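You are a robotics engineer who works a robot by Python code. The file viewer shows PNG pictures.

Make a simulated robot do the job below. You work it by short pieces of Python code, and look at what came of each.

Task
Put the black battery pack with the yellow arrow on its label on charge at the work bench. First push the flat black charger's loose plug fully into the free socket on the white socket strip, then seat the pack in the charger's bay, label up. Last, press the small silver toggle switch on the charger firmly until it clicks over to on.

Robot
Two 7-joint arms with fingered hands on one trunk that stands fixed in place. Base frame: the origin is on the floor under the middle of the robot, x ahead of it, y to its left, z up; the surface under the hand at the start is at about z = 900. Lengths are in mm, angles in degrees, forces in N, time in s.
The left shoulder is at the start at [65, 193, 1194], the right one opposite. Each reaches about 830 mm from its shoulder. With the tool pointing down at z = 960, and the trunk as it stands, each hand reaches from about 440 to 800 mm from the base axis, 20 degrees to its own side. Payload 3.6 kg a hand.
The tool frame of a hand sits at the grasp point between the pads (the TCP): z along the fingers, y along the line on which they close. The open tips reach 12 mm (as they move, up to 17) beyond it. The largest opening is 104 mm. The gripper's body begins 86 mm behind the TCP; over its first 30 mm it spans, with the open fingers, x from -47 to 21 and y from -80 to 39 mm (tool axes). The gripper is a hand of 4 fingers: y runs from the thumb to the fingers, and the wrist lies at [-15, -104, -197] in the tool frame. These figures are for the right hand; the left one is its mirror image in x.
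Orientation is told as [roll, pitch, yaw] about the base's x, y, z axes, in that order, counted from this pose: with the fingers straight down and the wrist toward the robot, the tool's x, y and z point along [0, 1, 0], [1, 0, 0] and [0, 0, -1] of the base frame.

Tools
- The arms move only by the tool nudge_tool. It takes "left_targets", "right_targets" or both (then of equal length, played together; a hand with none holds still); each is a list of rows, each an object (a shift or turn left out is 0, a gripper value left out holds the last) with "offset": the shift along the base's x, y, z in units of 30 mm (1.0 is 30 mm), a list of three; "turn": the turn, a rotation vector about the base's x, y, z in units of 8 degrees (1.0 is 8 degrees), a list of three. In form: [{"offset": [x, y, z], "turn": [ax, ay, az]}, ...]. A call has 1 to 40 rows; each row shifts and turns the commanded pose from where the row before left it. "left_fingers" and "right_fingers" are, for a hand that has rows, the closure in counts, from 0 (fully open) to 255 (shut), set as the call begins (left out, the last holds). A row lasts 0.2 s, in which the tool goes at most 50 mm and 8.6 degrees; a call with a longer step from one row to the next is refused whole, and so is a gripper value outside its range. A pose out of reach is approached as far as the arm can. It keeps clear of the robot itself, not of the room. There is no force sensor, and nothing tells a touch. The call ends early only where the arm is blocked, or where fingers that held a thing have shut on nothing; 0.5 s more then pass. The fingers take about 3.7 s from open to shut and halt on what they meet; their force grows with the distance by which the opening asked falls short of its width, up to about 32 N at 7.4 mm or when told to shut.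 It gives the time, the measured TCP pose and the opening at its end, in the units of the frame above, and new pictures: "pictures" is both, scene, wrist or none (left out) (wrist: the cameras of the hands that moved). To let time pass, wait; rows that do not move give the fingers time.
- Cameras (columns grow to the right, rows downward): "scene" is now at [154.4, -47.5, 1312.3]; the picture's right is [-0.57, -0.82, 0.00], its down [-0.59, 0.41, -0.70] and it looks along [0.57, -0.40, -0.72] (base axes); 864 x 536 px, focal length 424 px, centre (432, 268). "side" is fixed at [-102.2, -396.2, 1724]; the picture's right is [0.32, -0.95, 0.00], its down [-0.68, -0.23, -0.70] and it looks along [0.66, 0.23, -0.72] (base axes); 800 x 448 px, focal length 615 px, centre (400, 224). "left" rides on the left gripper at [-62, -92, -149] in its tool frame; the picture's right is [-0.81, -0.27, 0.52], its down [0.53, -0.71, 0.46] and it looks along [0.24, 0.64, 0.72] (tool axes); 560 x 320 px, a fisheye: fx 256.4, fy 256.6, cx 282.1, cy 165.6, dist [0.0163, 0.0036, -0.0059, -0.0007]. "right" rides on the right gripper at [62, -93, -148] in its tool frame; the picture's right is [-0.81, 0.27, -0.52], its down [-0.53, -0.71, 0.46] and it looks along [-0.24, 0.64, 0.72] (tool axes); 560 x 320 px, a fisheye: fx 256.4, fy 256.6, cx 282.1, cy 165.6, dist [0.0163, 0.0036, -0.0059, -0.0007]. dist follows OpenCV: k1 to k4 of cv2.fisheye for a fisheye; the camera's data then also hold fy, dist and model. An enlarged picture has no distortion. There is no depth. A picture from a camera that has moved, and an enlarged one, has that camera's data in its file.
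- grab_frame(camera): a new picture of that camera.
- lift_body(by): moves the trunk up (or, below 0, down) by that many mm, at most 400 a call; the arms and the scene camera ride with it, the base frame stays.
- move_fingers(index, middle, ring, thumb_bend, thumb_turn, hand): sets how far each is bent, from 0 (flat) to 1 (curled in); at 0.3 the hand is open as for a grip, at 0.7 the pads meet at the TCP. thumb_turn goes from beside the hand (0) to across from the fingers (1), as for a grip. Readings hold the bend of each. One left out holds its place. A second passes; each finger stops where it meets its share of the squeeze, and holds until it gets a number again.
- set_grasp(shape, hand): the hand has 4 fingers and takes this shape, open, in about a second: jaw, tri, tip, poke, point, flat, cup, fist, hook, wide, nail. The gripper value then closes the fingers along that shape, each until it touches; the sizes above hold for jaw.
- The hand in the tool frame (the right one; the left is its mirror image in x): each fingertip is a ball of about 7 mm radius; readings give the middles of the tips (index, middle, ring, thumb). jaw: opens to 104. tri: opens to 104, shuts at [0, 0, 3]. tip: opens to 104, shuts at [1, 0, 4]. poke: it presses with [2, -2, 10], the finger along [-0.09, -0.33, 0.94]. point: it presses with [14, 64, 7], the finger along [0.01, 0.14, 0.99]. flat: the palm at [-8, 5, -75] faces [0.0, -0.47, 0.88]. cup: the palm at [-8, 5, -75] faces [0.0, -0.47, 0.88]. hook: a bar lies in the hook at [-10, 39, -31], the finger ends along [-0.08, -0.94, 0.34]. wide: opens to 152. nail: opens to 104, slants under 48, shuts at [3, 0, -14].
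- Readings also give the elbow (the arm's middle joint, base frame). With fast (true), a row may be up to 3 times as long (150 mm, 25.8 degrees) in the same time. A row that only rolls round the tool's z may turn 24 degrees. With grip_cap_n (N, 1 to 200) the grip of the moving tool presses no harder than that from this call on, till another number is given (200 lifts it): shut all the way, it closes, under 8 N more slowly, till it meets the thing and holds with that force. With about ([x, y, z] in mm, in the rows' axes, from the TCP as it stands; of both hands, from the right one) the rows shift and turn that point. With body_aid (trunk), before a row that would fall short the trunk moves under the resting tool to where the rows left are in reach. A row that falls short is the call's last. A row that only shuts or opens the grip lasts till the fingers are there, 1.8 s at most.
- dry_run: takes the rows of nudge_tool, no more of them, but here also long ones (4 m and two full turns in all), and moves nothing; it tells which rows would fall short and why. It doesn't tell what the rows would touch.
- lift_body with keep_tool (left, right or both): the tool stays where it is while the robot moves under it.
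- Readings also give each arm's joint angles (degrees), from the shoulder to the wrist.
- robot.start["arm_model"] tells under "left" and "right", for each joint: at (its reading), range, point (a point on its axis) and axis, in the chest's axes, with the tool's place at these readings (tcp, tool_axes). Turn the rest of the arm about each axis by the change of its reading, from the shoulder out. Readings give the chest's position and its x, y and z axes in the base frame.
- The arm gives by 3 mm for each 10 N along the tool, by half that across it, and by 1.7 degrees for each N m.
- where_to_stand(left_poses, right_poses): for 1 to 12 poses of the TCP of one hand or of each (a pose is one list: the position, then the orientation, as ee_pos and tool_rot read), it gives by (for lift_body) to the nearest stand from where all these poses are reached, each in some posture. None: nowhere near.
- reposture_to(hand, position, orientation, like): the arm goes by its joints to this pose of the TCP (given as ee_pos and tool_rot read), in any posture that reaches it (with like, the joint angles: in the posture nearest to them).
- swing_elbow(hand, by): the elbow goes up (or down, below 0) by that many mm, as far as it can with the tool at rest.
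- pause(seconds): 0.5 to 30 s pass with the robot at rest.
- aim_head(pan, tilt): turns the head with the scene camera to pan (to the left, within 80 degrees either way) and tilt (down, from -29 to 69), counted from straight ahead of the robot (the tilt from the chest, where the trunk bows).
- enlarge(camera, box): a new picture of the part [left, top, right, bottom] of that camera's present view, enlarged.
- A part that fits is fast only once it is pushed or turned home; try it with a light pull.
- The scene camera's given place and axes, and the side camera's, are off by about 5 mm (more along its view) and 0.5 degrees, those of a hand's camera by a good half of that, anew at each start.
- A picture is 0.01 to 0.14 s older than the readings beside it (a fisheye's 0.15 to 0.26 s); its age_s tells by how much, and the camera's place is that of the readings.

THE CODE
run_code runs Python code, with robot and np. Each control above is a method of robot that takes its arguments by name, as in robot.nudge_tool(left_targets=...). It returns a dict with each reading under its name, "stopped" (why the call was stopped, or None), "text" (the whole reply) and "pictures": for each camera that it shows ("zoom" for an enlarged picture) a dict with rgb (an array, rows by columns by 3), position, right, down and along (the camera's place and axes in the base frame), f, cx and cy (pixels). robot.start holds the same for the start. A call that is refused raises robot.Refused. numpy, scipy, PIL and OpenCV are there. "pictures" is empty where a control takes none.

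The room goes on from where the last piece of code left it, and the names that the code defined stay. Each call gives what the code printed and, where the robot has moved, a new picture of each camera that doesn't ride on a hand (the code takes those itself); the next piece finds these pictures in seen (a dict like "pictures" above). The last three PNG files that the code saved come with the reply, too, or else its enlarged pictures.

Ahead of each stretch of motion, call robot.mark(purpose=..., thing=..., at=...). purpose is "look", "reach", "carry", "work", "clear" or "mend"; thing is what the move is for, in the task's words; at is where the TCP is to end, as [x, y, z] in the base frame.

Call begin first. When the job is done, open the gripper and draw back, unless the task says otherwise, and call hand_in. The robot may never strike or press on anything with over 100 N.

Request:
begin()

```text
The code runs in /workdir/runs/start0.
time_s: 0.0
left_ee_pos: [484.9, -15.3, 1222.4]
left_tool_rot: [0.1, 0.0, 0.0]
left_grip_width: 103.7
left_shape: jaw
left_bend: [0.3, 0.3, 0.3, 0.3, 0.97]
left_fingertips: [[-5.4, 58.0, 3.2], [10.8, 58.9, 3.7], [28.2, 60.2, 0.2], [0.0, -59.5, 2.0]]
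left_joint angles: [129.6, 15.8, -62.9, 99.3, 69.5, -112.3, 74.1]
left_elbow: [359.1, 253.5, 1281.3]
right_ee_pos: [397.9, -425.2, 1129.4]
right_tool_rot: [0.1, 0.0, 0.0]
right_grip_width: 103.7
right_shape: jaw
right_bend: [0.3, 0.3, 0.3, 0.3, 0.97]
right_fingertips: [[6.7, 58.6, 2.6], [-11.8, 59.0, 4.5], [-28.1, 58.7, 0.4], [0.4, -59.1, 2.3]]
right_joint angles: [51.0, 129.7, -28.0, 117.4, 118.5, -40.2, 7.9]
right_elbow: [6.8, -443.0, 1375.0]
trunk travel left (down, up): [-426.0, 110.0]
chest position: [46.9, -0.2, 1202.5]
chest axes: [[0.8997, 0.0, -0.4366], [0.0, 1.0, 0.0], [0.4366, 0.0, 0.8997]]
head pan, tilt: [-34.9, 45.9]
at 0 s; pictures: scene, side
```

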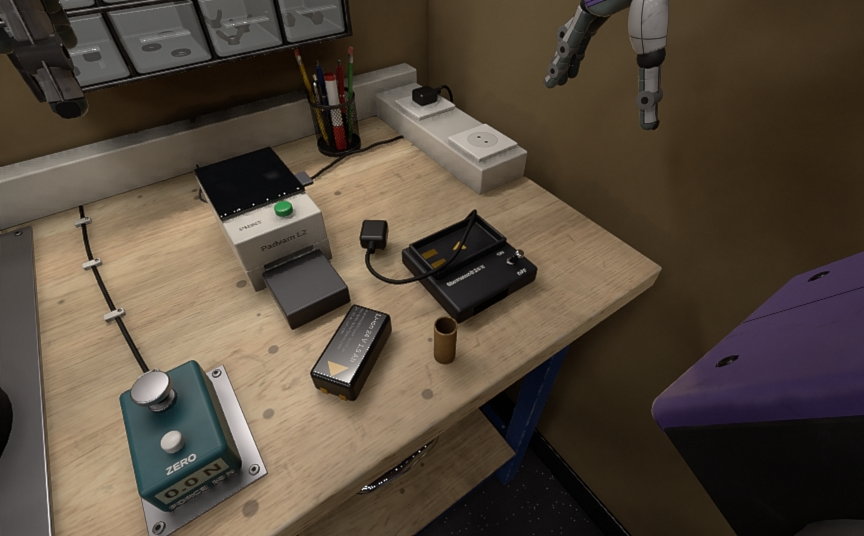

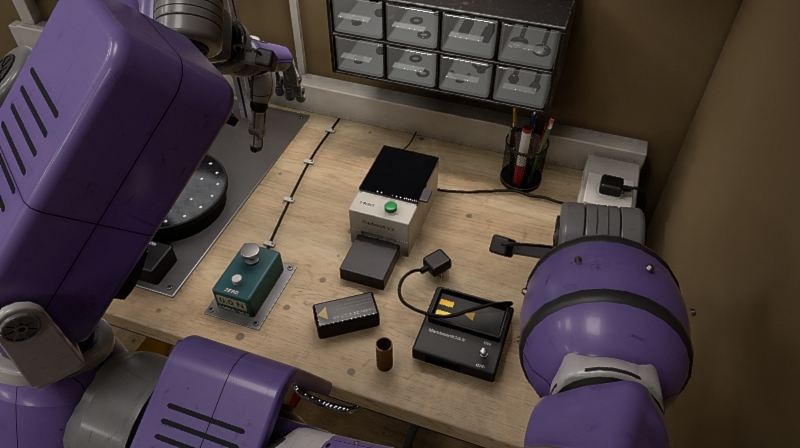

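```python
print(robot.start.keys())
for k,v in robot.start['pictures'].items():
    print(k,{a:b for a,b in v.items() if a!='rgb'})
print(robot.start['arm_model'])
Z={}
Z['a']=robot.enlarge(camera='scene',box=[340,190,560,330])['pictures']['zoom']
Z['b']=robot.enlarge(camera='scene',box=[380,70,550,200])['pictures']['zoom']
Z['c']=robot.enlarge(camera='side',box=[380,235,540,390])['pictures']['zoom']
for k,v in Z.items():
    print(k,v['rgb'].shape,{a:b for a,b in v.items() if a!='rgb'})
```

```text
dict_keys(['stopped', 'text', 'time_s', 'left_ee_pos', 'left_tool_rot', 'left_grip_width', 'left_shape', 'left_bend', 'left_fingertips', 'left_joint angles', 'left_elbow', 'right_ee_pos', 'right_tool_rot', 'right_grip_width', 'right_shape', 'right_bend', 'right_fingertips', 'right_joint angles', 'right_elbow', 'trunk travel left (down, up)', 'chest position', 'chest axes', 'head pan, tilt', 'pictures', 'arm_model'])
scene {'position': array([ 154.4,  -47.5, 1312.3]), 'right': array([-0.572 , -0.8203,  0.    ]), 'down': array([-0.5892,  0.4108, -0.6958]), 'along': array([ 0.5707, -0.398 , -0.7182]), 'f': 424.1, 'cx': 432.0, 'cy': 268.0, 'age_s': 0.126}
right {'position': array([ 303.1, -363.2, 1279.5]), 'right': array([ 0.2743, -0.8112,  0.5164]), 'down': array([-0.7141, -0.5315, -0.4557]), 'along': array([ 0.644 , -0.2438, -0.7251]), 'f': 256.4, 'cx': 282.1, 'cy': 165.6, 'fy': 256.6, 'dist': array([ 0.0163,  0.0036, -0.0059, -0.0007]), 'model': 'fisheye', 'age_s': 0.191}
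left {'position': array([ 392.1,  -77.9, 1371.5]), 'right': array([-0.2753, -0.8107, -0.5168]), 'down': array([-0.7145,  0.5322, -0.4542]), 'along': array([ 0.6432,  0.2442, -0.7256]), 'f': 256.4, 'cx': 282.1, 'cy': 165.6, 'fy': 256.6, 'dist': array([ 0.0163,  0.0036, -0.0059, -0.0007]), 'model': 'fisheye', 'age_s': 0.228}
side {'position': array([-102.2, -396.2, 1724. ]), 'right': array([ 0.3235, -0.9462,  0.    ]), 'down': array([-0.677 , -0.2315, -0.6987]), 'along': array([ 0.6611,  0.226 , -0.7155]), 'f': 615.4, 'cx': 400.0, 'cy': 224.0, 'age_s': 0.128}
{'left': {'at': [129.56, 15.81, -62.93, 99.33, 69.54, -112.3, 74.08], 'range': [[-66.0, 170.0], [-23.0, 147.0], [-147.0, 147.0], [2.0, 144.0], [-164.0, 164.0], [-115.0, 115.0], [-172.0, 172.0]], 'point': [[20.0, 124.6, 0.0], [20.0, 192.6, 0.0], [89.4, 218.1, 57.3], [248.5, 252.6, 205.9], [248.9, 174.4, 262.7], [205.5, 0.2, 340.9], [254.4, 0.2, 315.9]], 'axis': [[0.0, -1.0, 0.0], [-0.6368, 0.0, 0.771], [-0.7418, -0.2724, -0.6127], [0.6627, -0.4378, -0.6076], [0.2216, 0.8896, -0.3994], [-0.4386, -0.2748, -0.8556], [-0.8899, -0.0001, 0.4561]], 'slides': [False, False, False, False, False, False, False], 'tcp': [385.5, -14.8, 209.0], 'tool_axes': [[-0.0003, 1.0, -0.0005], [0.8999, 0.0005, 0.4362], [0.4362, -0.0003, -0.8999]]}, 'right': {'at': [51.0, 129.73, -28.02, 117.45, 118.48, -40.23, 7.86], 'range': [[-66.0, 170.0], [-23.0, 147.0], [-147.0, 147.0], [2.0, 144.0], [-164.0, 164.0], [-115.0, 115.0], [-172.0, 172.0]], 'point': [[20.0, -124.6, 0.0], [20.0, -192.6, 0.0], [-26.5, -264.6, 37.6], [-110.6, -441.3, 138.9], [-22.7, -457.1, 175.9], [167.5, -439.9, 219.3], [216.4, -439.9, 194.2]], 'axis': [[0.0, -1.0, 0.0], [-0.6294, 0.0, -0.7771], [-0.4967, -0.769, 0.4023], [-0.232, 0.5643, 0.7923], [0.9711, 0.0881, 0.2216], [0.062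, -0.9906, 0.1219], [0.8902, -0.0003, -0.4556]], 'slides': [False, False, False, False, False, False, False], 'tcp': [347.6, -425.0, 87.5], 'tool_axes': [[0.0003, 1.0, -0.0001], [0.8996, -0.0002, 0.4368], [0.4368, -0.0003, -0.8996]]}}
a (536, 864, 3) {'position': array([ 154.4,  -47.5, 1312.3]), 'right': array([-0.572 , -0.8203,  0.    ]), 'down': array([-0.5892,  0.4108, -0.6958]), 'along': array([ 0.5707, -0.398 , -0.7182]), 'f': 1623.6, 'cx': 363.1, 'cy': 298.6, 'age_s': 0.126}
b (536, 864, 3) {'position': array([ 154.4,  -47.5, 1312.3]), 'right': array([-0.572 , -0.8203,  0.    ]), 'down': array([-0.5892,  0.4108, -0.6958]), 'along': array([ 0.5707, -0.398 , -0.7182]), 'f': 1748.5, 'cx': 295.9, 'cy': 816.4, 'age_s': 0.126}
c (448, 800, 3) {'position': array([-102.2, -396.2, 1724. ]), 'right': array([ 0.3235, -0.9462,  0.    ]), 'down': array([-0.677 , -0.2315, -0.6987]), 'along': array([ 0.6611,  0.226 , -0.7155]), 'f': 1778.8, 'cx': 226.6, 'cy': -31.8, 'age_s': 0.128}
at 0 s; pictures: 002_zoom.png, 003_zoom.png, 004_zoom.png
```

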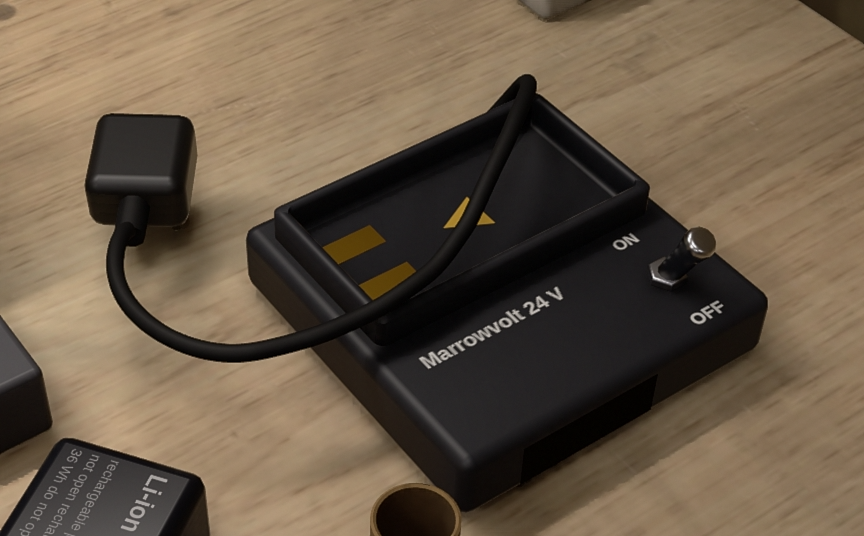

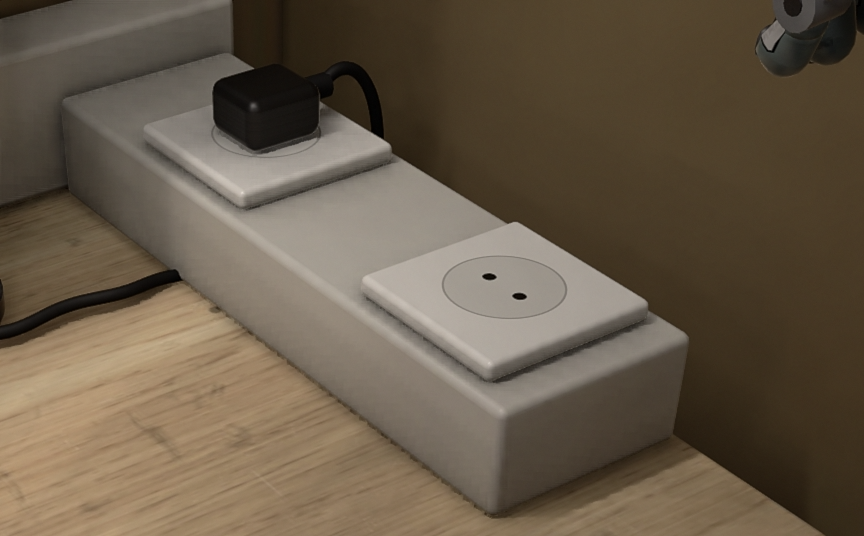

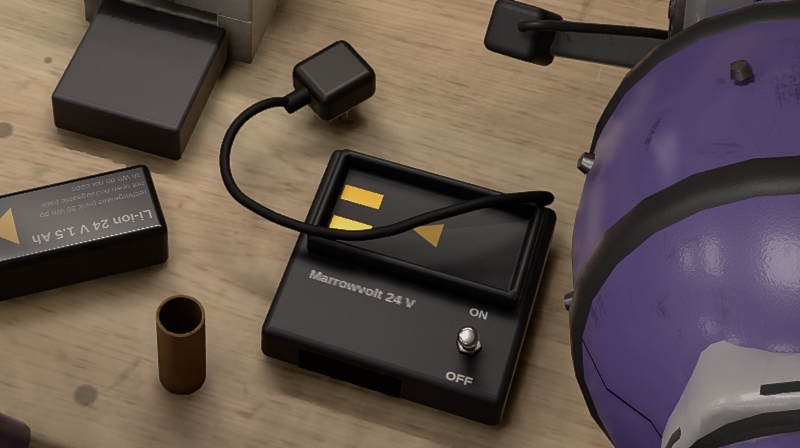

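```python
import cv2
from PIL import Image
from scipy.spatial.transform import Rotation as Rot
def ray(p,u,v):
    if p.get('model')=='fisheye':
        K=np.array([[p['f'],0,p['cx']],[0,p['fy'],p['cy']],[0,0,1.]])
        x,y=cv2.fisheye.undistortPoints(np.array([[[u,v]]],float),K,np.array(p['dist'],float))[0,0]
    else:
        x=(u-p['cx'])/p['f']; y=(v-p['cy'])/p.get('fy',p['f'])
    d=p['along']+x*p['right']+y*p['down']
    return np.array(p['position'],float),d/np.linalg.norm(d)
def onz(p,u,v,z):
    o,d=ray(p,u,v); return o+d*(z-o[2])/d[2]
def tri(*obs):
    A=np.zeros((3,3));b=np.zeros(3);rs=[]
    for p,u,v in obs:
        o,d=ray(p,u,v);M=np.eye(3)-np.outer(d,d);A+=M;b+=M@o;rs.append((o,M))
    x=np.linalg.solve(A,b)
    return x,[round(float(np.linalg.norm(M@(x-o))),1) for o,M in rs]
def proj(p,X):
    X=np.atleast_2d(X)-p['position']
    c=np.stack([X@p['right'],X@p['down'],X@p['along']],1)
    if p.get('model')=='fisheye':
        K=np.array([[p['f'],0,p['cx']],[0,p['fy'],p['cy']],[0,0,1.]])
        return cv2.fisheye.projectPoints(c[None],np.zeros(3),np.zeros(3),K,np.array(p['dist'],float))[0][0]
    return np.stack([p['cx']+p['f']*c[:,0]/c[:,2],p['cy']+p.get('fy',p['f'])*c[:,1]/c[:,2]],1)
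def zoom(cam,box):
    return robot.enlarge(camera=cam,box=[int(round(b)) for b in box])['pictures']['zoom']
np.set_printoptions(precision=2,suppress=True)
Z['plug_sc']=zoom('scene',[335,208,425,264])
Z['plug_si']=zoom('side',[400,243,480,288])
Z['bat_sc']=zoom('scene',[280,295,460,410])
```

```text
at 0 s; pictures: 005_zoom.png, 006_zoom.png, 007_zoom.png
```

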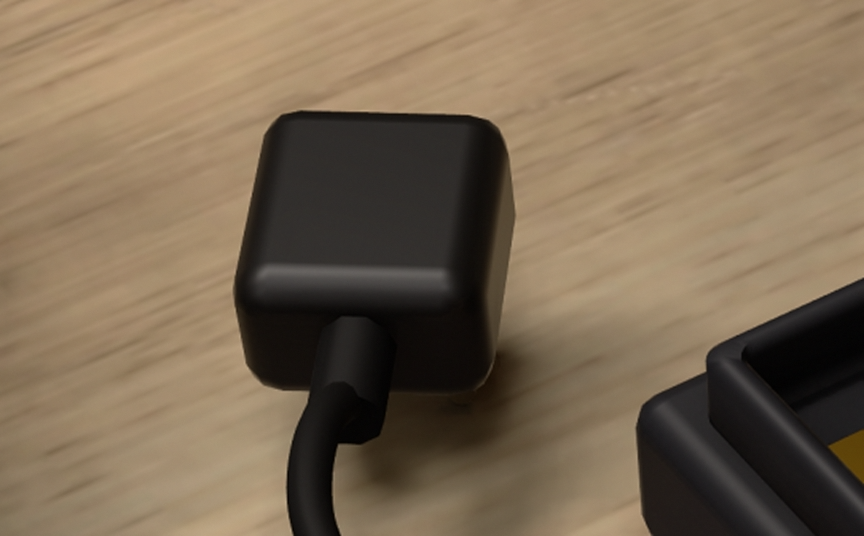

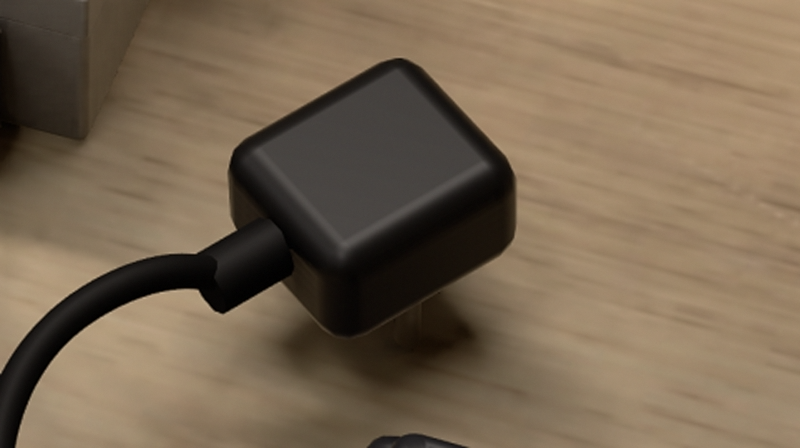

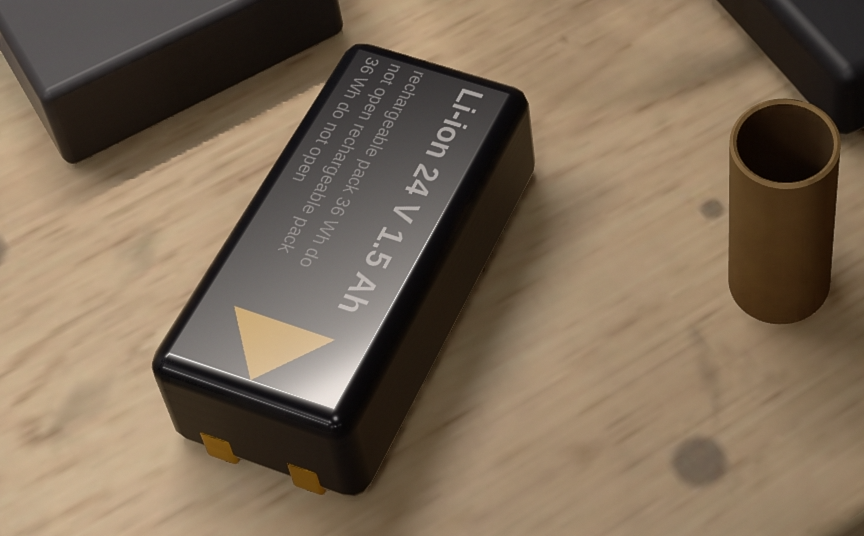

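```python
Z['bat_si']=zoom('side',[295,280,410,345])
Image.fromarray(Z['bat_si']['rgb']).save('bs.png')
R0=robot.grab_frame(camera='right')['pictures']['right']
L0=robot.grab_frame(camera='left')['pictures']['left']
Image.fromarray(R0['rgb']).resize((1120,640),Image.LANCZOS).save('r.png')
Image.fromarray(L0['rgb']).resize((1120,640),Image.LANCZOS).save('l.png')
```

```text
at 0 s; pictures: bs.png, r.png, l.png
```

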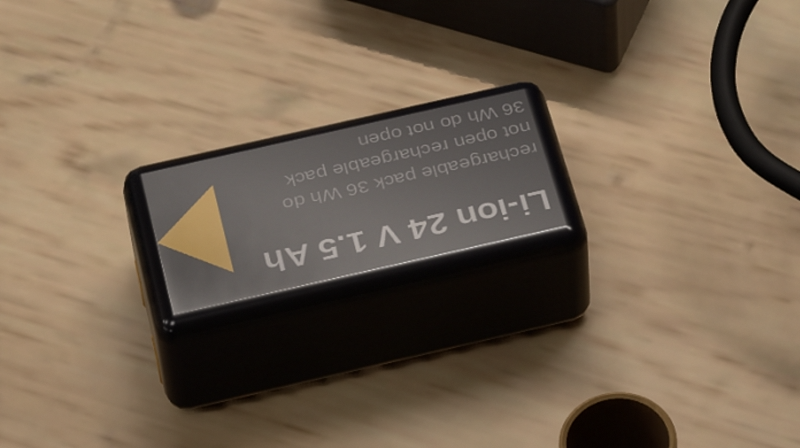

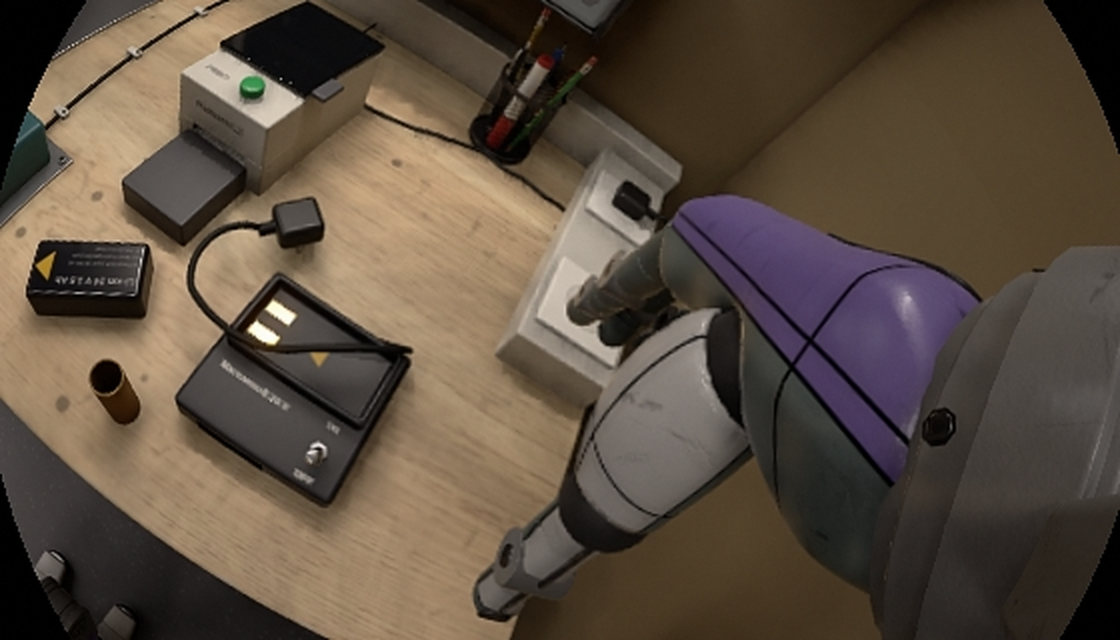

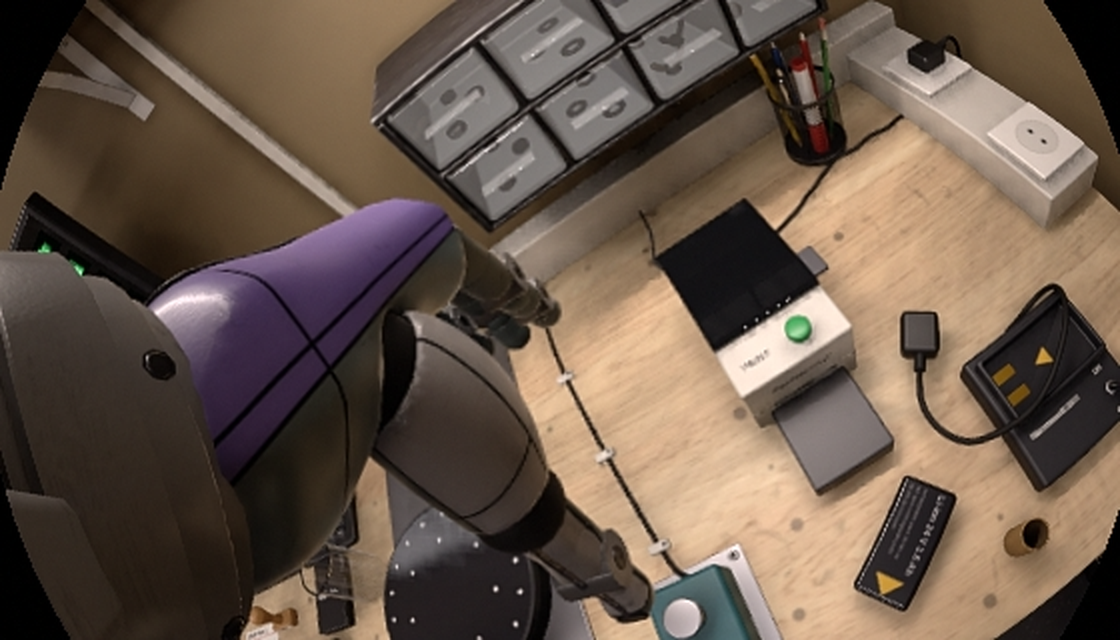

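```python
Z['plug_r']=zoom('right',[115,90,185,135])
Z['ch_r']=zoom('right',[70,125,230,260])
Z['sock_l']=zoom('left',[480,40,560,100])
for k in ['plug_r','ch_r','sock_l']:
    v=Z[k];print(k,v['rgb'].shape,{a:b for a,b in v.items() if a!='rgb'})
```

```text
plug_r (560, 560, 3) {'position': array([ 303.1, -363.2, 1279.5]), 'right': array([ 0.27, -0.81,  0.52]), 'down': array([-0.71, -0.53, -0.46]), 'along': array([ 0.64, -0.24, -0.73]), 'f': 1461.0, 'cx': 1142.5, 'cy': 630.1, 'age_s': 0.191}
ch_r (560, 560, 3) {'position': array([ 303.1, -363.2, 1279.5]), 'right': array([ 0.27, -0.81,  0.52]), 'down': array([-0.71, -0.53, -0.46]), 'along': array([ 0.64, -0.24, -0.73]), 'f': 600.6, 'cx': 683.8, 'cy': 189.9, 'age_s': 0.191}
sock_l (560, 560, 3) {'position': array([ 392.1,  -77.9, 1371.5]), 'right': array([-0.28, -0.81, -0.52]), 'down': array([-0.71,  0.53, -0.45]), 'along': array([ 0.64,  0.24, -0.73]), 'f': 308.1, 'cx': -100.8, 'cy': 660.4, 'age_s': 0.228}
at 0 s; pictures: 011_zoom.png, 012_zoom.png, 013_zoom.png
```

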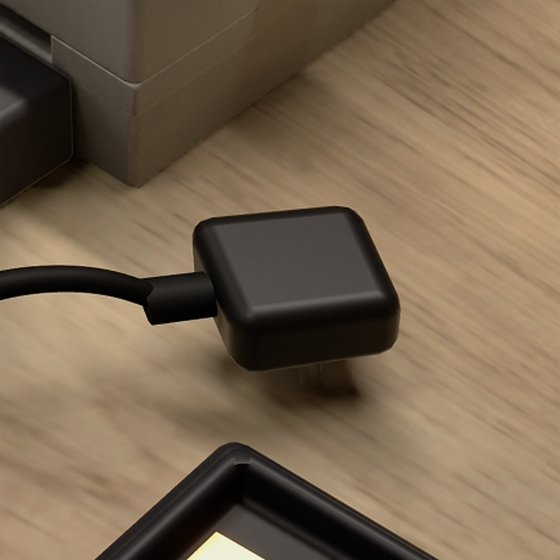

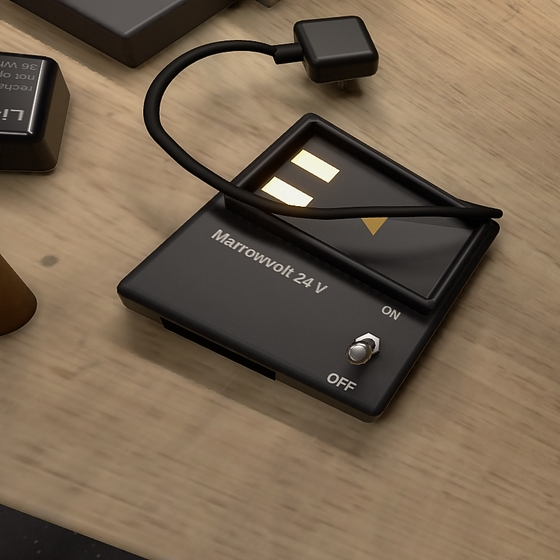

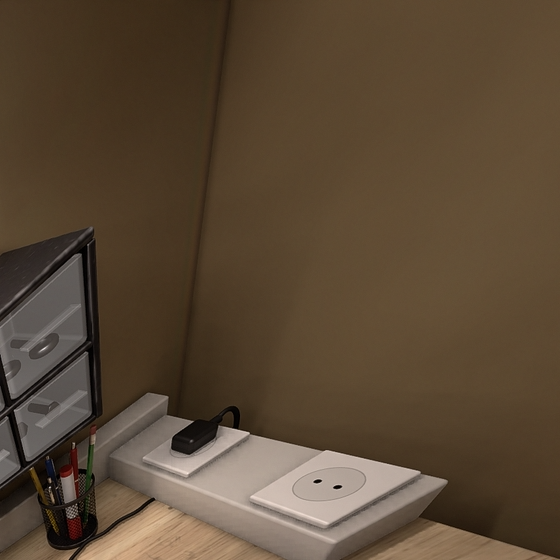

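```python
Z['sock_sc']=zoom('scene',[440,115,530,171])
Z['sock_l']=zoom('left',[500,50,540,85])
Z['sock_r']=zoom('right',[240,70,340,210])
```

```text
at 0 s; pictures: 014_zoom.png, 015_zoom.png, 016_zoom.png
```

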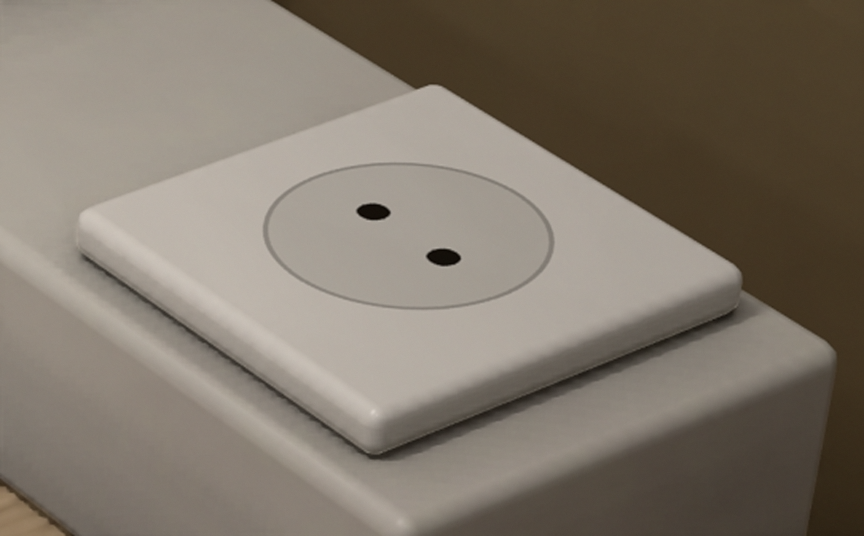

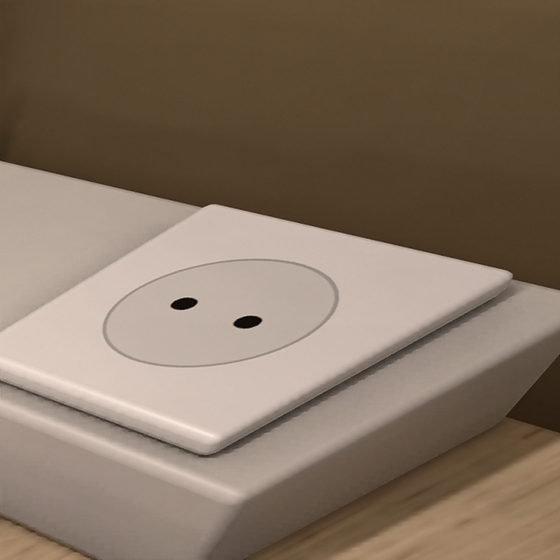

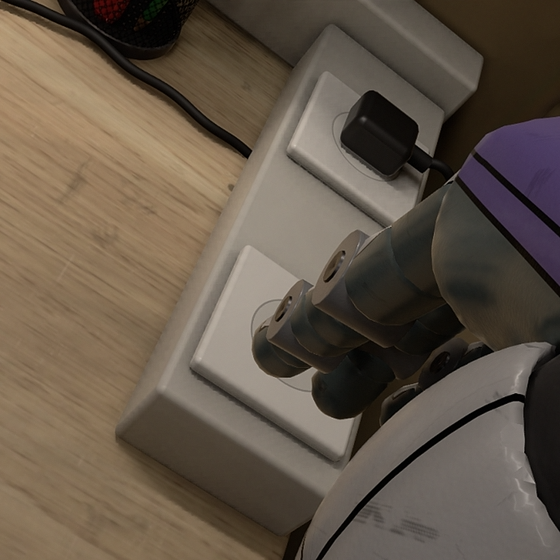

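```python
Z['plug_l']=zoom('left',[440,148,480,190])
Z['ch_l']=zoom('left',[482,150,545,230])
Z['bat_l']=zoom('left',[425,236,485,308])
```

```text
at 0 s; pictures: 017_zoom.png, 018_zoom.png, 019_zoom.png
```

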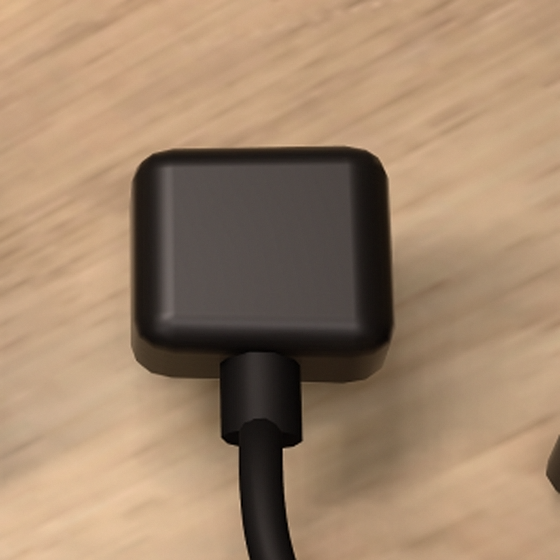

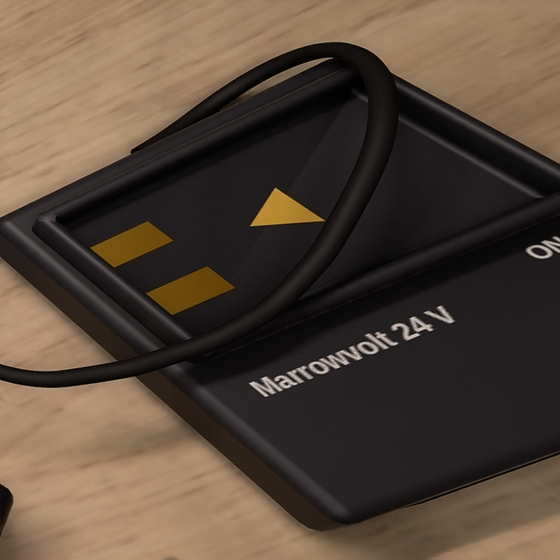

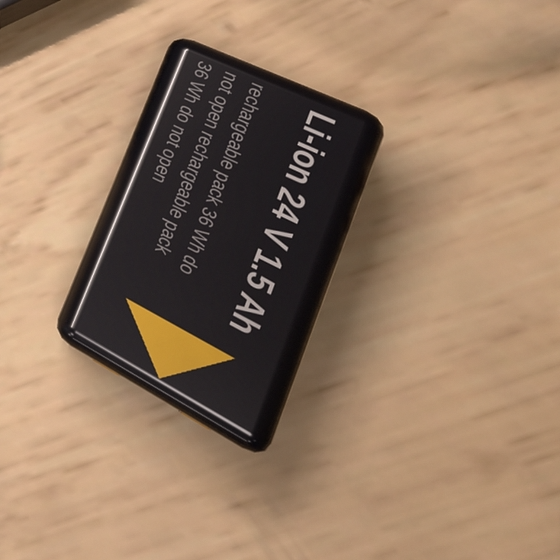

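```python
Z['ch_sc']=zoom('scene',[395,200,545,325])
Z['ch_si']=zoom('side',[405,282,525,386])
Z['ch_r2']=zoom('right',[110,135,210,245])
P={}
P['bat_tip']=[('bat_sc',251,380),('bat_si',158,243),('bat_l',160,378)]
P['bat_a']=[('bat_sc',233.5,305.5),('bat_si',213,184),('bat_l',127,297)]
P['bat_b']=[('bat_sc',334.5,340),('bat_si',233.5,273),('bat_l',235,358)]
P['h1']=[('sock_sc',373.5,211.5),('sock_l',184,303)]
P['h2']=[('sock_sc',443.5,257),('sock_l',248,322)]
P['pl_fl']=[('plug_sc',286,122),('plug_si',395,71),('plug_r',340,216),('plug_l',166,165)]
P['pl_fr']=[('plug_sc',470,126),('plug_si',488,166),('plug_r',377,290),('plug_l',351,163)]
P['pl_br']=[('plug_sc',450,272),('plug_si',343,250),('plug_r',246,307),('plug_l',358,322)]
P['pl_bl']=[('plug_sc',260,270),('plug_si',252,152),('plug_r',212,227),('plug_l',167,319)]
for k,o in P.items():
    print(k,*tri(*[(Z[n],u,v) for n,u,v in o]))
```

```text
bat_tip [383.06 -91.11 947.6 ] [4.2, 5.7, 2.7]
bat_a [401.91 -96.07 947.04] [4.5, 5.9, 2.9]
bat_b [ 381.73 -109.96  946.8 ] [4.3, 5.5, 2.9]
h1 [ 629.43 -476.29  967.72] [4.9, 4.9]
h2 [ 610.19 -475.58  968.35] [5.0, 5.0]
pl_fl [ 569.26 -231.2   948.08] [4.9, 7.6, 3.5, 3.6]
pl_fr [ 553.51 -251.49  948.99] [4.8, 7.6, 3.0, 3.6]
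pl_br [ 529.1  -233.66  948.12] [4.4, 7.5, 3.0, 3.1]
pl_bl [ 545.16 -213.39  946.91] [4.5, 7.6, 2.9, 3.4]
at 0 s; pictures: 020_zoom.png, 021_zoom.png, 022_zoom.png
```

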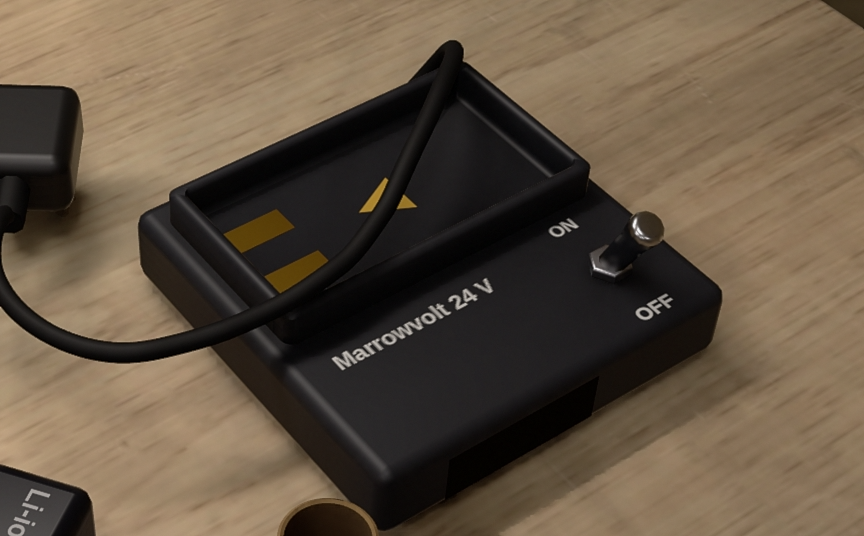

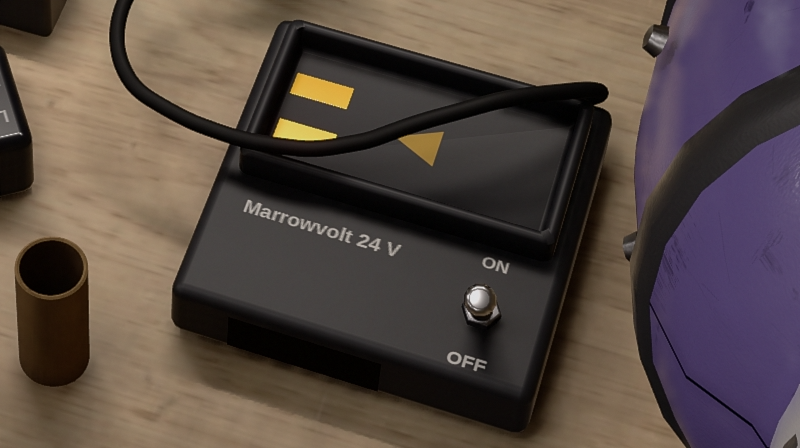

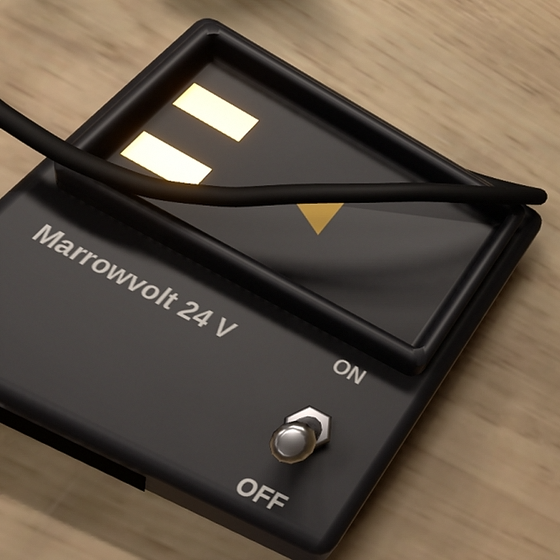

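```python
import time
t0=time.time()
T={'scene':[],'side':[],'right':[],'left':[]}
for x in range(60,640,200):
    for y in range(110,500,125):
        T['scene'].append(zoom('scene',[x,y,x+216,min(y+134,536)]))
for x in range(180,560,190):
    for y in range(120,400,100):
        T['side'].append(zoom('side',[x,y,x+200,y+112]))
for x in range(10,300,80):
    for y in range(0,300,80):
        T['right'].append(zoom('right',[x,y,x+88,min(y+88,320)]))
for x in range(260,540,72):
    for y in range(40,300,70):
        T['left'].append(zoom('left',[x,y,min(x+78,560),min(y+76,320)]))
print(time.time()-t0)
X0,X1,Y0,Y1,RES=280,860,-560,160,0.5
def grid(z):
    xs=X1-np.arange(int((X1-X0)/RES))*RES; ys=Y1-np.arange(int((Y1-Y0)/RES))*RES
    XX,YY=np.meshgrid(xs,ys,indexing='ij')
    return np.stack([XX,YY,np.full_like(XX,z)],-1)
def mosaic(tiles,z):
    G=grid(z);H,W,_=G.shape
    out=np.zeros((H,W,3),np.uint8);best=np.zeros((H,W))
    for p in tiles:
        uv=proj(p,G.reshape(-1,3)).reshape(H,W,2).astype(np.float32)
        front=((G-p['position'])@p['along'])>1
        h,w,_=p['rgb'].shape
        m=np.minimum(np.minimum(uv[...,0],w-1-uv[...,0]),np.minimum(uv[...,1],h-1-uv[...,1]))*front
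        im=cv2.remap(p['rgb'],uv[...,0]-0.5,uv[...,1]-0.5,cv2.INTER_LINEAR)
        s=m>best;out[s]=im[s];best[s]=m[s]
    return out
M={k:mosaic(v,900) for k,v in T.items()}
Image.fromarray(np.vstack([np.hstack([M['scene'],M['side']]),np.hstack([M['right'],M['left']])])).resize((1440,1160),Image.LANCZOS).save('m.png')
```

```text
42.455586194992065
at 0 s; pictures: m.png
```

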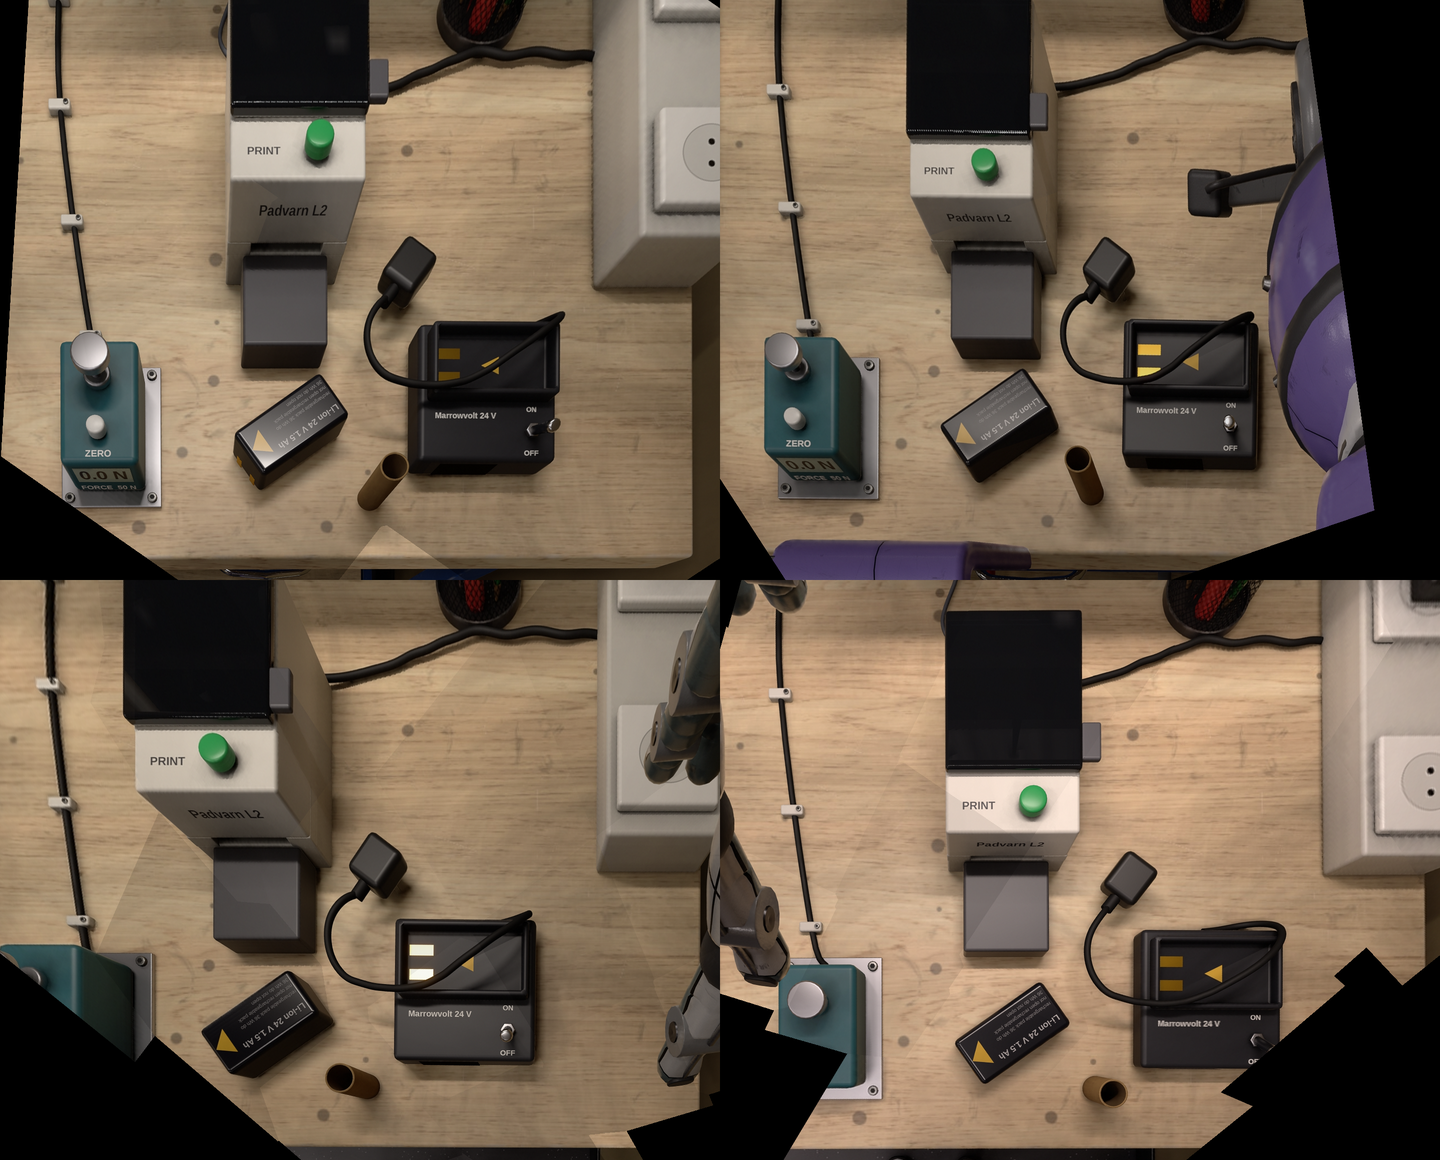

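```python
def wood(im):
    f=cv2.GaussianBlur(im,(0,0),1.5).astype(float)
    r,g,b=f[...,0],f[...,1],f[...,2]
    return (r>105)&(r-b>22)&(r>g)&(b/(r+1)>0.45)&(b/(r+1)<0.8)
def hp(im):
    g=np.log(cv2.cvtColor(im,cv2.COLOR_RGB2GRAY).astype(np.float32)+5)
    return np.clip(cv2.GaussianBlur(g,(0,0),1.0)-cv2.GaussianBlur(g,(0,0),6),-0.08,0.08)
def match(Ma,Mb,pts,h=28,S=44,thr=0.65):
    Ha,Hb=hp(Ma),hp(Mb);Wa,Wb=wood(Ma),wood(Mb);out={}
    for (i,j) in pts:
        if Wa[i-h:i+h,j-h:j+h].mean()<0.995: continue
        r=cv2.matchTemplate(Hb[i-h-S:i+h+S,j-h-S:j+h+S],Ha[i-h:i+h,j-h:j+h],cv2.TM_CCOEFF_NORMED)
        a,b=np.unravel_index(r.argmax(),r.shape)
        if r[a,b]<thr or min(a,b)==0 or max(a,b)>=2*S: continue
        ii,jj=i+a-S,j+b-S
        if Wb[ii-h:ii+h,jj-h:jj+h].mean()<0.995: continue
        da=0.5*(r[a-1,b]-r[a+1,b])/(r[a-1,b]-2*r[a,b]+r[a+1,b]);db=0.5*(r[a,b-1]-r[a,b+1])/(r[a,b-1]-2*r[a,b]+r[a,b+1])
        out[(i,j)]=(ii+da,jj+db,r[a,b])
    return out
H,W,_=M['scene'].shape
pts=[(i,j) for i in range(74,H-74,36) for j in range(74,W-74,36)]
mt={k:match(M['scene'],M[k],pts) for k in ['side','right','left']}
print({k:len(v) for k,v in mt.items()})
cams0={k:robot.start['pictures'][k] for k in ['scene','side','right','left']}
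def camR(p): 
    A=np.stack([p['right'],p['down'],p['along']],1);U,_,V=np.linalg.svd(A);return U@V
def g2w(i,j,z=900): return np.array([X1-i*RES,Y1-j*RES,z])
def bearing(p,X):
    d=camR(p).T@(X-p['position']);return d/np.linalg.norm(d)
plane=[]
for pt in pts:
    o=[(k,bearing(cams0[k],g2w(*mt[k][pt][:2]))) for k in mt if pt in mt[k]]
    if o: plane.append([('scene',bearing(cams0['scene'],g2w(*pt)))]+o)
print(len(plane))
P['c1a']=[('ch_sc',278,208.5),('ch_si',354,89),('ch_r2',259,121),('ch_l',149,221.5)]
P['c1b']=[('ch_sc',294,226),('ch_si',346.5,110),('ch_r2',239,142),('ch_l',174,241)]
P['ar_b']=[('ch_sc',417,207),('ch_si',433,167),('ch_r2',318.5,236),('ch_l',326,221)]
P['ar_t']=[('ch_sc',359,212),('ch_l',249.5,225)]
P['ON']=[('ch_sc',563.5,228.5),('ch_si',496,265),('ch_r2',349.5,372)]
P['OFF']=[('ch_sc',654.5,308),('ch_si',466.5,361.5),('ch_r2',262.5,494)]
P['knob']=[('ch_sc',646,229.5),('ch_si',480.5,301),('ch_r2',293,441.5)]
def camof(n):
    return {'sc':'scene','si':'side','r':'right','r2':'right','l':'left'}[n.split('_')[1]]
free={k:[(camof(n),camR(Z[n]).T@ray(Z[n],u,v)[1]) for n,u,v in o] for k,o in P.items()}
from scipy.optimize import least_squares
names=['scene','side','right','left']
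def pose(k,x,p=None):
    p=p or cams0[k];i=names.index(k);R=camR(p)
    return p['position']+R@x[6*i:6*i+3], R@Rot.from_rotvec(np.radians(x[6*i+3:6*i+6])).as_matrix()
def tri2(obs,Ps):
    A=np.zeros((3,3));b=np.zeros(3)
    for k,d in obs:
        o,R=Ps[k];w=R@d;Mm=np.eye(3)-np.outer(w,w);A+=Mm;b+=Mm@o
    return np.linalg.solve(A,b)
sig=np.array([3,3,5,.3,.3,.3]*2+[1.8,1.8,2.5,.18,.18,.18]*2)
def res(x):
    Ps={k:pose(k,x) for k in names};r=[x[:24]/sig]
    for obs in plane:
        Q=[]
        for k,d in obs:
            o,R=Ps[k];w=R@d;Q.append((o+w*(x[24]-o[2])/w[2])[:2])
        Q=np.array(Q);r.append(((Q-Q.mean(0))/0.3).ravel())
    for n,obs in free.items():
        X=tri2(obs,Ps);s=1.0 if n.startswith('pl') or n=='knob' else 0.25
        for k,d in obs:
            o,R=Ps[k];w=R@d;r.append((X-o-w*(w@(X-o)))/s)
    return np.concatenate(r)
x0=np.zeros(25);x0[24]=900
sol=least_squares(res,x0,loss='soft_l1',f_scale=2.0)
xc=sol.x;print(xc[:24].reshape(4,6),xc[24],np.median(np.abs(sol.fun[24:])))
print(np.sqrt(np.diag(np.linalg.inv(sol.jac.T@sol.jac))))
Ps={k:pose(k,xc) for k in names}
for n,obs in free.items():
    X=tri2(obs,Ps);print(n,X,[round(float(np.linalg.norm(np.cross(X-Ps[k][0],Ps[k][1]@d))),2) for k,d in obs])
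```

```text
{'side': 243, 'right': 290, 'left': 334}
402
[[  65.22 -151.19  209.16    0.03    0.05    0.07]
 [   0.19   -5.55  635.53   -0.03   -0.07   -0.18]
 [ -90.84  -71.48   -2.07    0.01   -0.02   -0.02]
 [ 207.68    2.05   -6.61    0.03    0.01    0.06]] 1261.1494542594314 0.015059269699454111
[3.92 2.26 2.57 0.26 0.27 0.2  2.54 3.24 4.04 0.29 0.28 0.25 2.4  3.77
 2.45 0.17 0.17 0.16 3.74 1.93 2.96 0.18 0.18 0.17 3.04]
bat_tip [ 329.04 -246.97 1261.64] [0.0, 0.01, 0.01]
bat_a [ 329.32 -247.04 1261.64] [0.0, 0.01, 0.01]
bat_b [ 329.01 -247.25 1261.64] [0.0, 0.01, 0.01]
h1 [ 332.77 -252.83 1261.99] [0.0, 0.0]
h2 [ 332.49 -252.83 1262.  ] [0.01, 0.01]
pl_fl [ 331.77 -249.06 1261.77] [0.01, 0.02, 0.01, 0.02]
pl_fr [ 331.54 -249.36 1261.79] [0.0, 0.02, 0.02, 0.02]
pl_br [ 331.18 -249.09 1261.76] [0.01, 0.02, 0.02, 0.02]
pl_bl [ 331.42 -248.79 1261.74] [0.01, 0.02, 0.01, 0.01]
c1a [ 330.44 -249.83 1261.61] [0.0, 0.02, 0.01, 0.02]
c1b [ 330.3  -249.82 1261.61] [0.01, 0.02, 0.01, 0.02]
ar_b [ 330.09 -250.36 1261.61] [0.0, 0.02, 0.01, 0.02]
ar_t [ 330.24 -250.14 1261.58] [0.0, 0.0]
ON [ 329.61 -250.81 1261.6 ] [0.01, 0.01, 0.01]
OFF [ 329.01 -250.8  1261.59] [0.01, 0.02, 0.01]
knob [ 329.14 -250.8  1261.96] [0.01, 0.02, 0.01]
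at 0 s; pictures: none, as the robot has not moved
```

```python
def rob(r):
    n=np.linalg.norm(r);return r if n<2 else r*np.sqrt(4*n-4)/n
def res(x):
    Ps={k:pose(k,x) for k in names};r=[x[:24]/sig]
    for obs in plane:
        Q=[]
        for k,d in obs:
            o,R=Ps[k];w=R@d;Q.append((o+w*(x[24]-o[2])/w[2]))
        X=np.mean(Q,0)
        for k,d in obs:
            o,R=Ps[k];v=X-o;r.append(rob((v/np.linalg.norm(v)-R@d)/0.0006))
    for n,obs in free.items():
        X=tri2(obs,Ps);s=0.002 if n.startswith('pl') or n=='knob' else 0.0004
        for k,d in obs:
            o,R=Ps[k];v=X-o;r.append(rob((v/np.linalg.norm(v)-R@d)/s))
    return np.concatenate(r)
sol=least_squares(res,x0)
xc=sol.x;print(xc[:24].reshape(4,6),xc[24],np.median(np.abs(sol.fun[24:])))
print(np.sqrt(np.diag(np.linalg.inv(sol.jac.T@sol.jac))))
Ps={k:pose(k,xc) for k in names}
for n,obs in free.items():
    X=tri2(obs,Ps);print(n,X,[round(float(np.linalg.norm(np.cross(X-Ps[k][0],Ps[k][1]@d))),2) for k,d in obs])
```

```text
[[ 3.13 -0.88 -9.45  0.05  0.29  0.11]
 [-1.73  0.01  1.05 -0.4  -0.27 -0.26]
 [ 1.17 -1.28  2.42 -0.04 -0.22 -0.05]
 [ 0.45  1.41  1.08  0.35 -0.11  0.14]] 907.6127440479204 0.08966990579359578
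[1.28 1.48 1.58 0.02 0.07 0.07 1.42 1.22 3.37 0.03 0.07 0.07 1.23 1.25
 1.66 0.06 0.05 0.08 1.39 1.16 1.62 0.06 0.06 0.08 2.89]
bat_tip [382.1 -90.1 941.2] [0.05, 0.01, 0.06]
bat_a [400.94 -95.18 941.34] [0.23, 0.04, 0.26]
bat_b [ 380.51 -109.27  941.  ] [0.16, 0.13, 0.12]
h1 [ 630.72 -483.42  966.13] [0.16, 0.16]
h2 [ 611.4  -482.85  966.51] [0.14, 0.14]
pl_fl [ 565.78 -231.11  949.74] [0.78, 0.32, 0.84, 0.63]
pl_fr [ 550.07 -251.36  950.67] [0.1, 0.78, 0.76, 0.29]
pl_br [ 526.35 -233.64  948.97] [0.4, 0.81, 0.71, 0.49]
pl_bl [ 542.41 -213.38  947.72] [0.44, 0.33, 0.21, 0.12]
c1a [ 476.72 -282.81  938.84] [0.11, 0.04, 0.05, 0.11]
c1b [ 467.37 -282.61  938.51] [0.48, 0.35, 0.06, 0.11]
ar_b [ 453.09 -318.57  938.43] [0.21, 0.12, 0.05, 0.13]
ar_t [ 461.73 -302.7   938.36] [0.1, 0.1]
ON [ 420.96 -349.56  937.6 ] [0.06, 0.15, 0.14]
OFF [ 380.9  -349.17  937.27] [0.03, 0.06, 0.05]
knob [ 389.86 -349.19  961.73] [0.06, 0.23, 0.25]
at 0 s; pictures: none, as the robot has not moved
```

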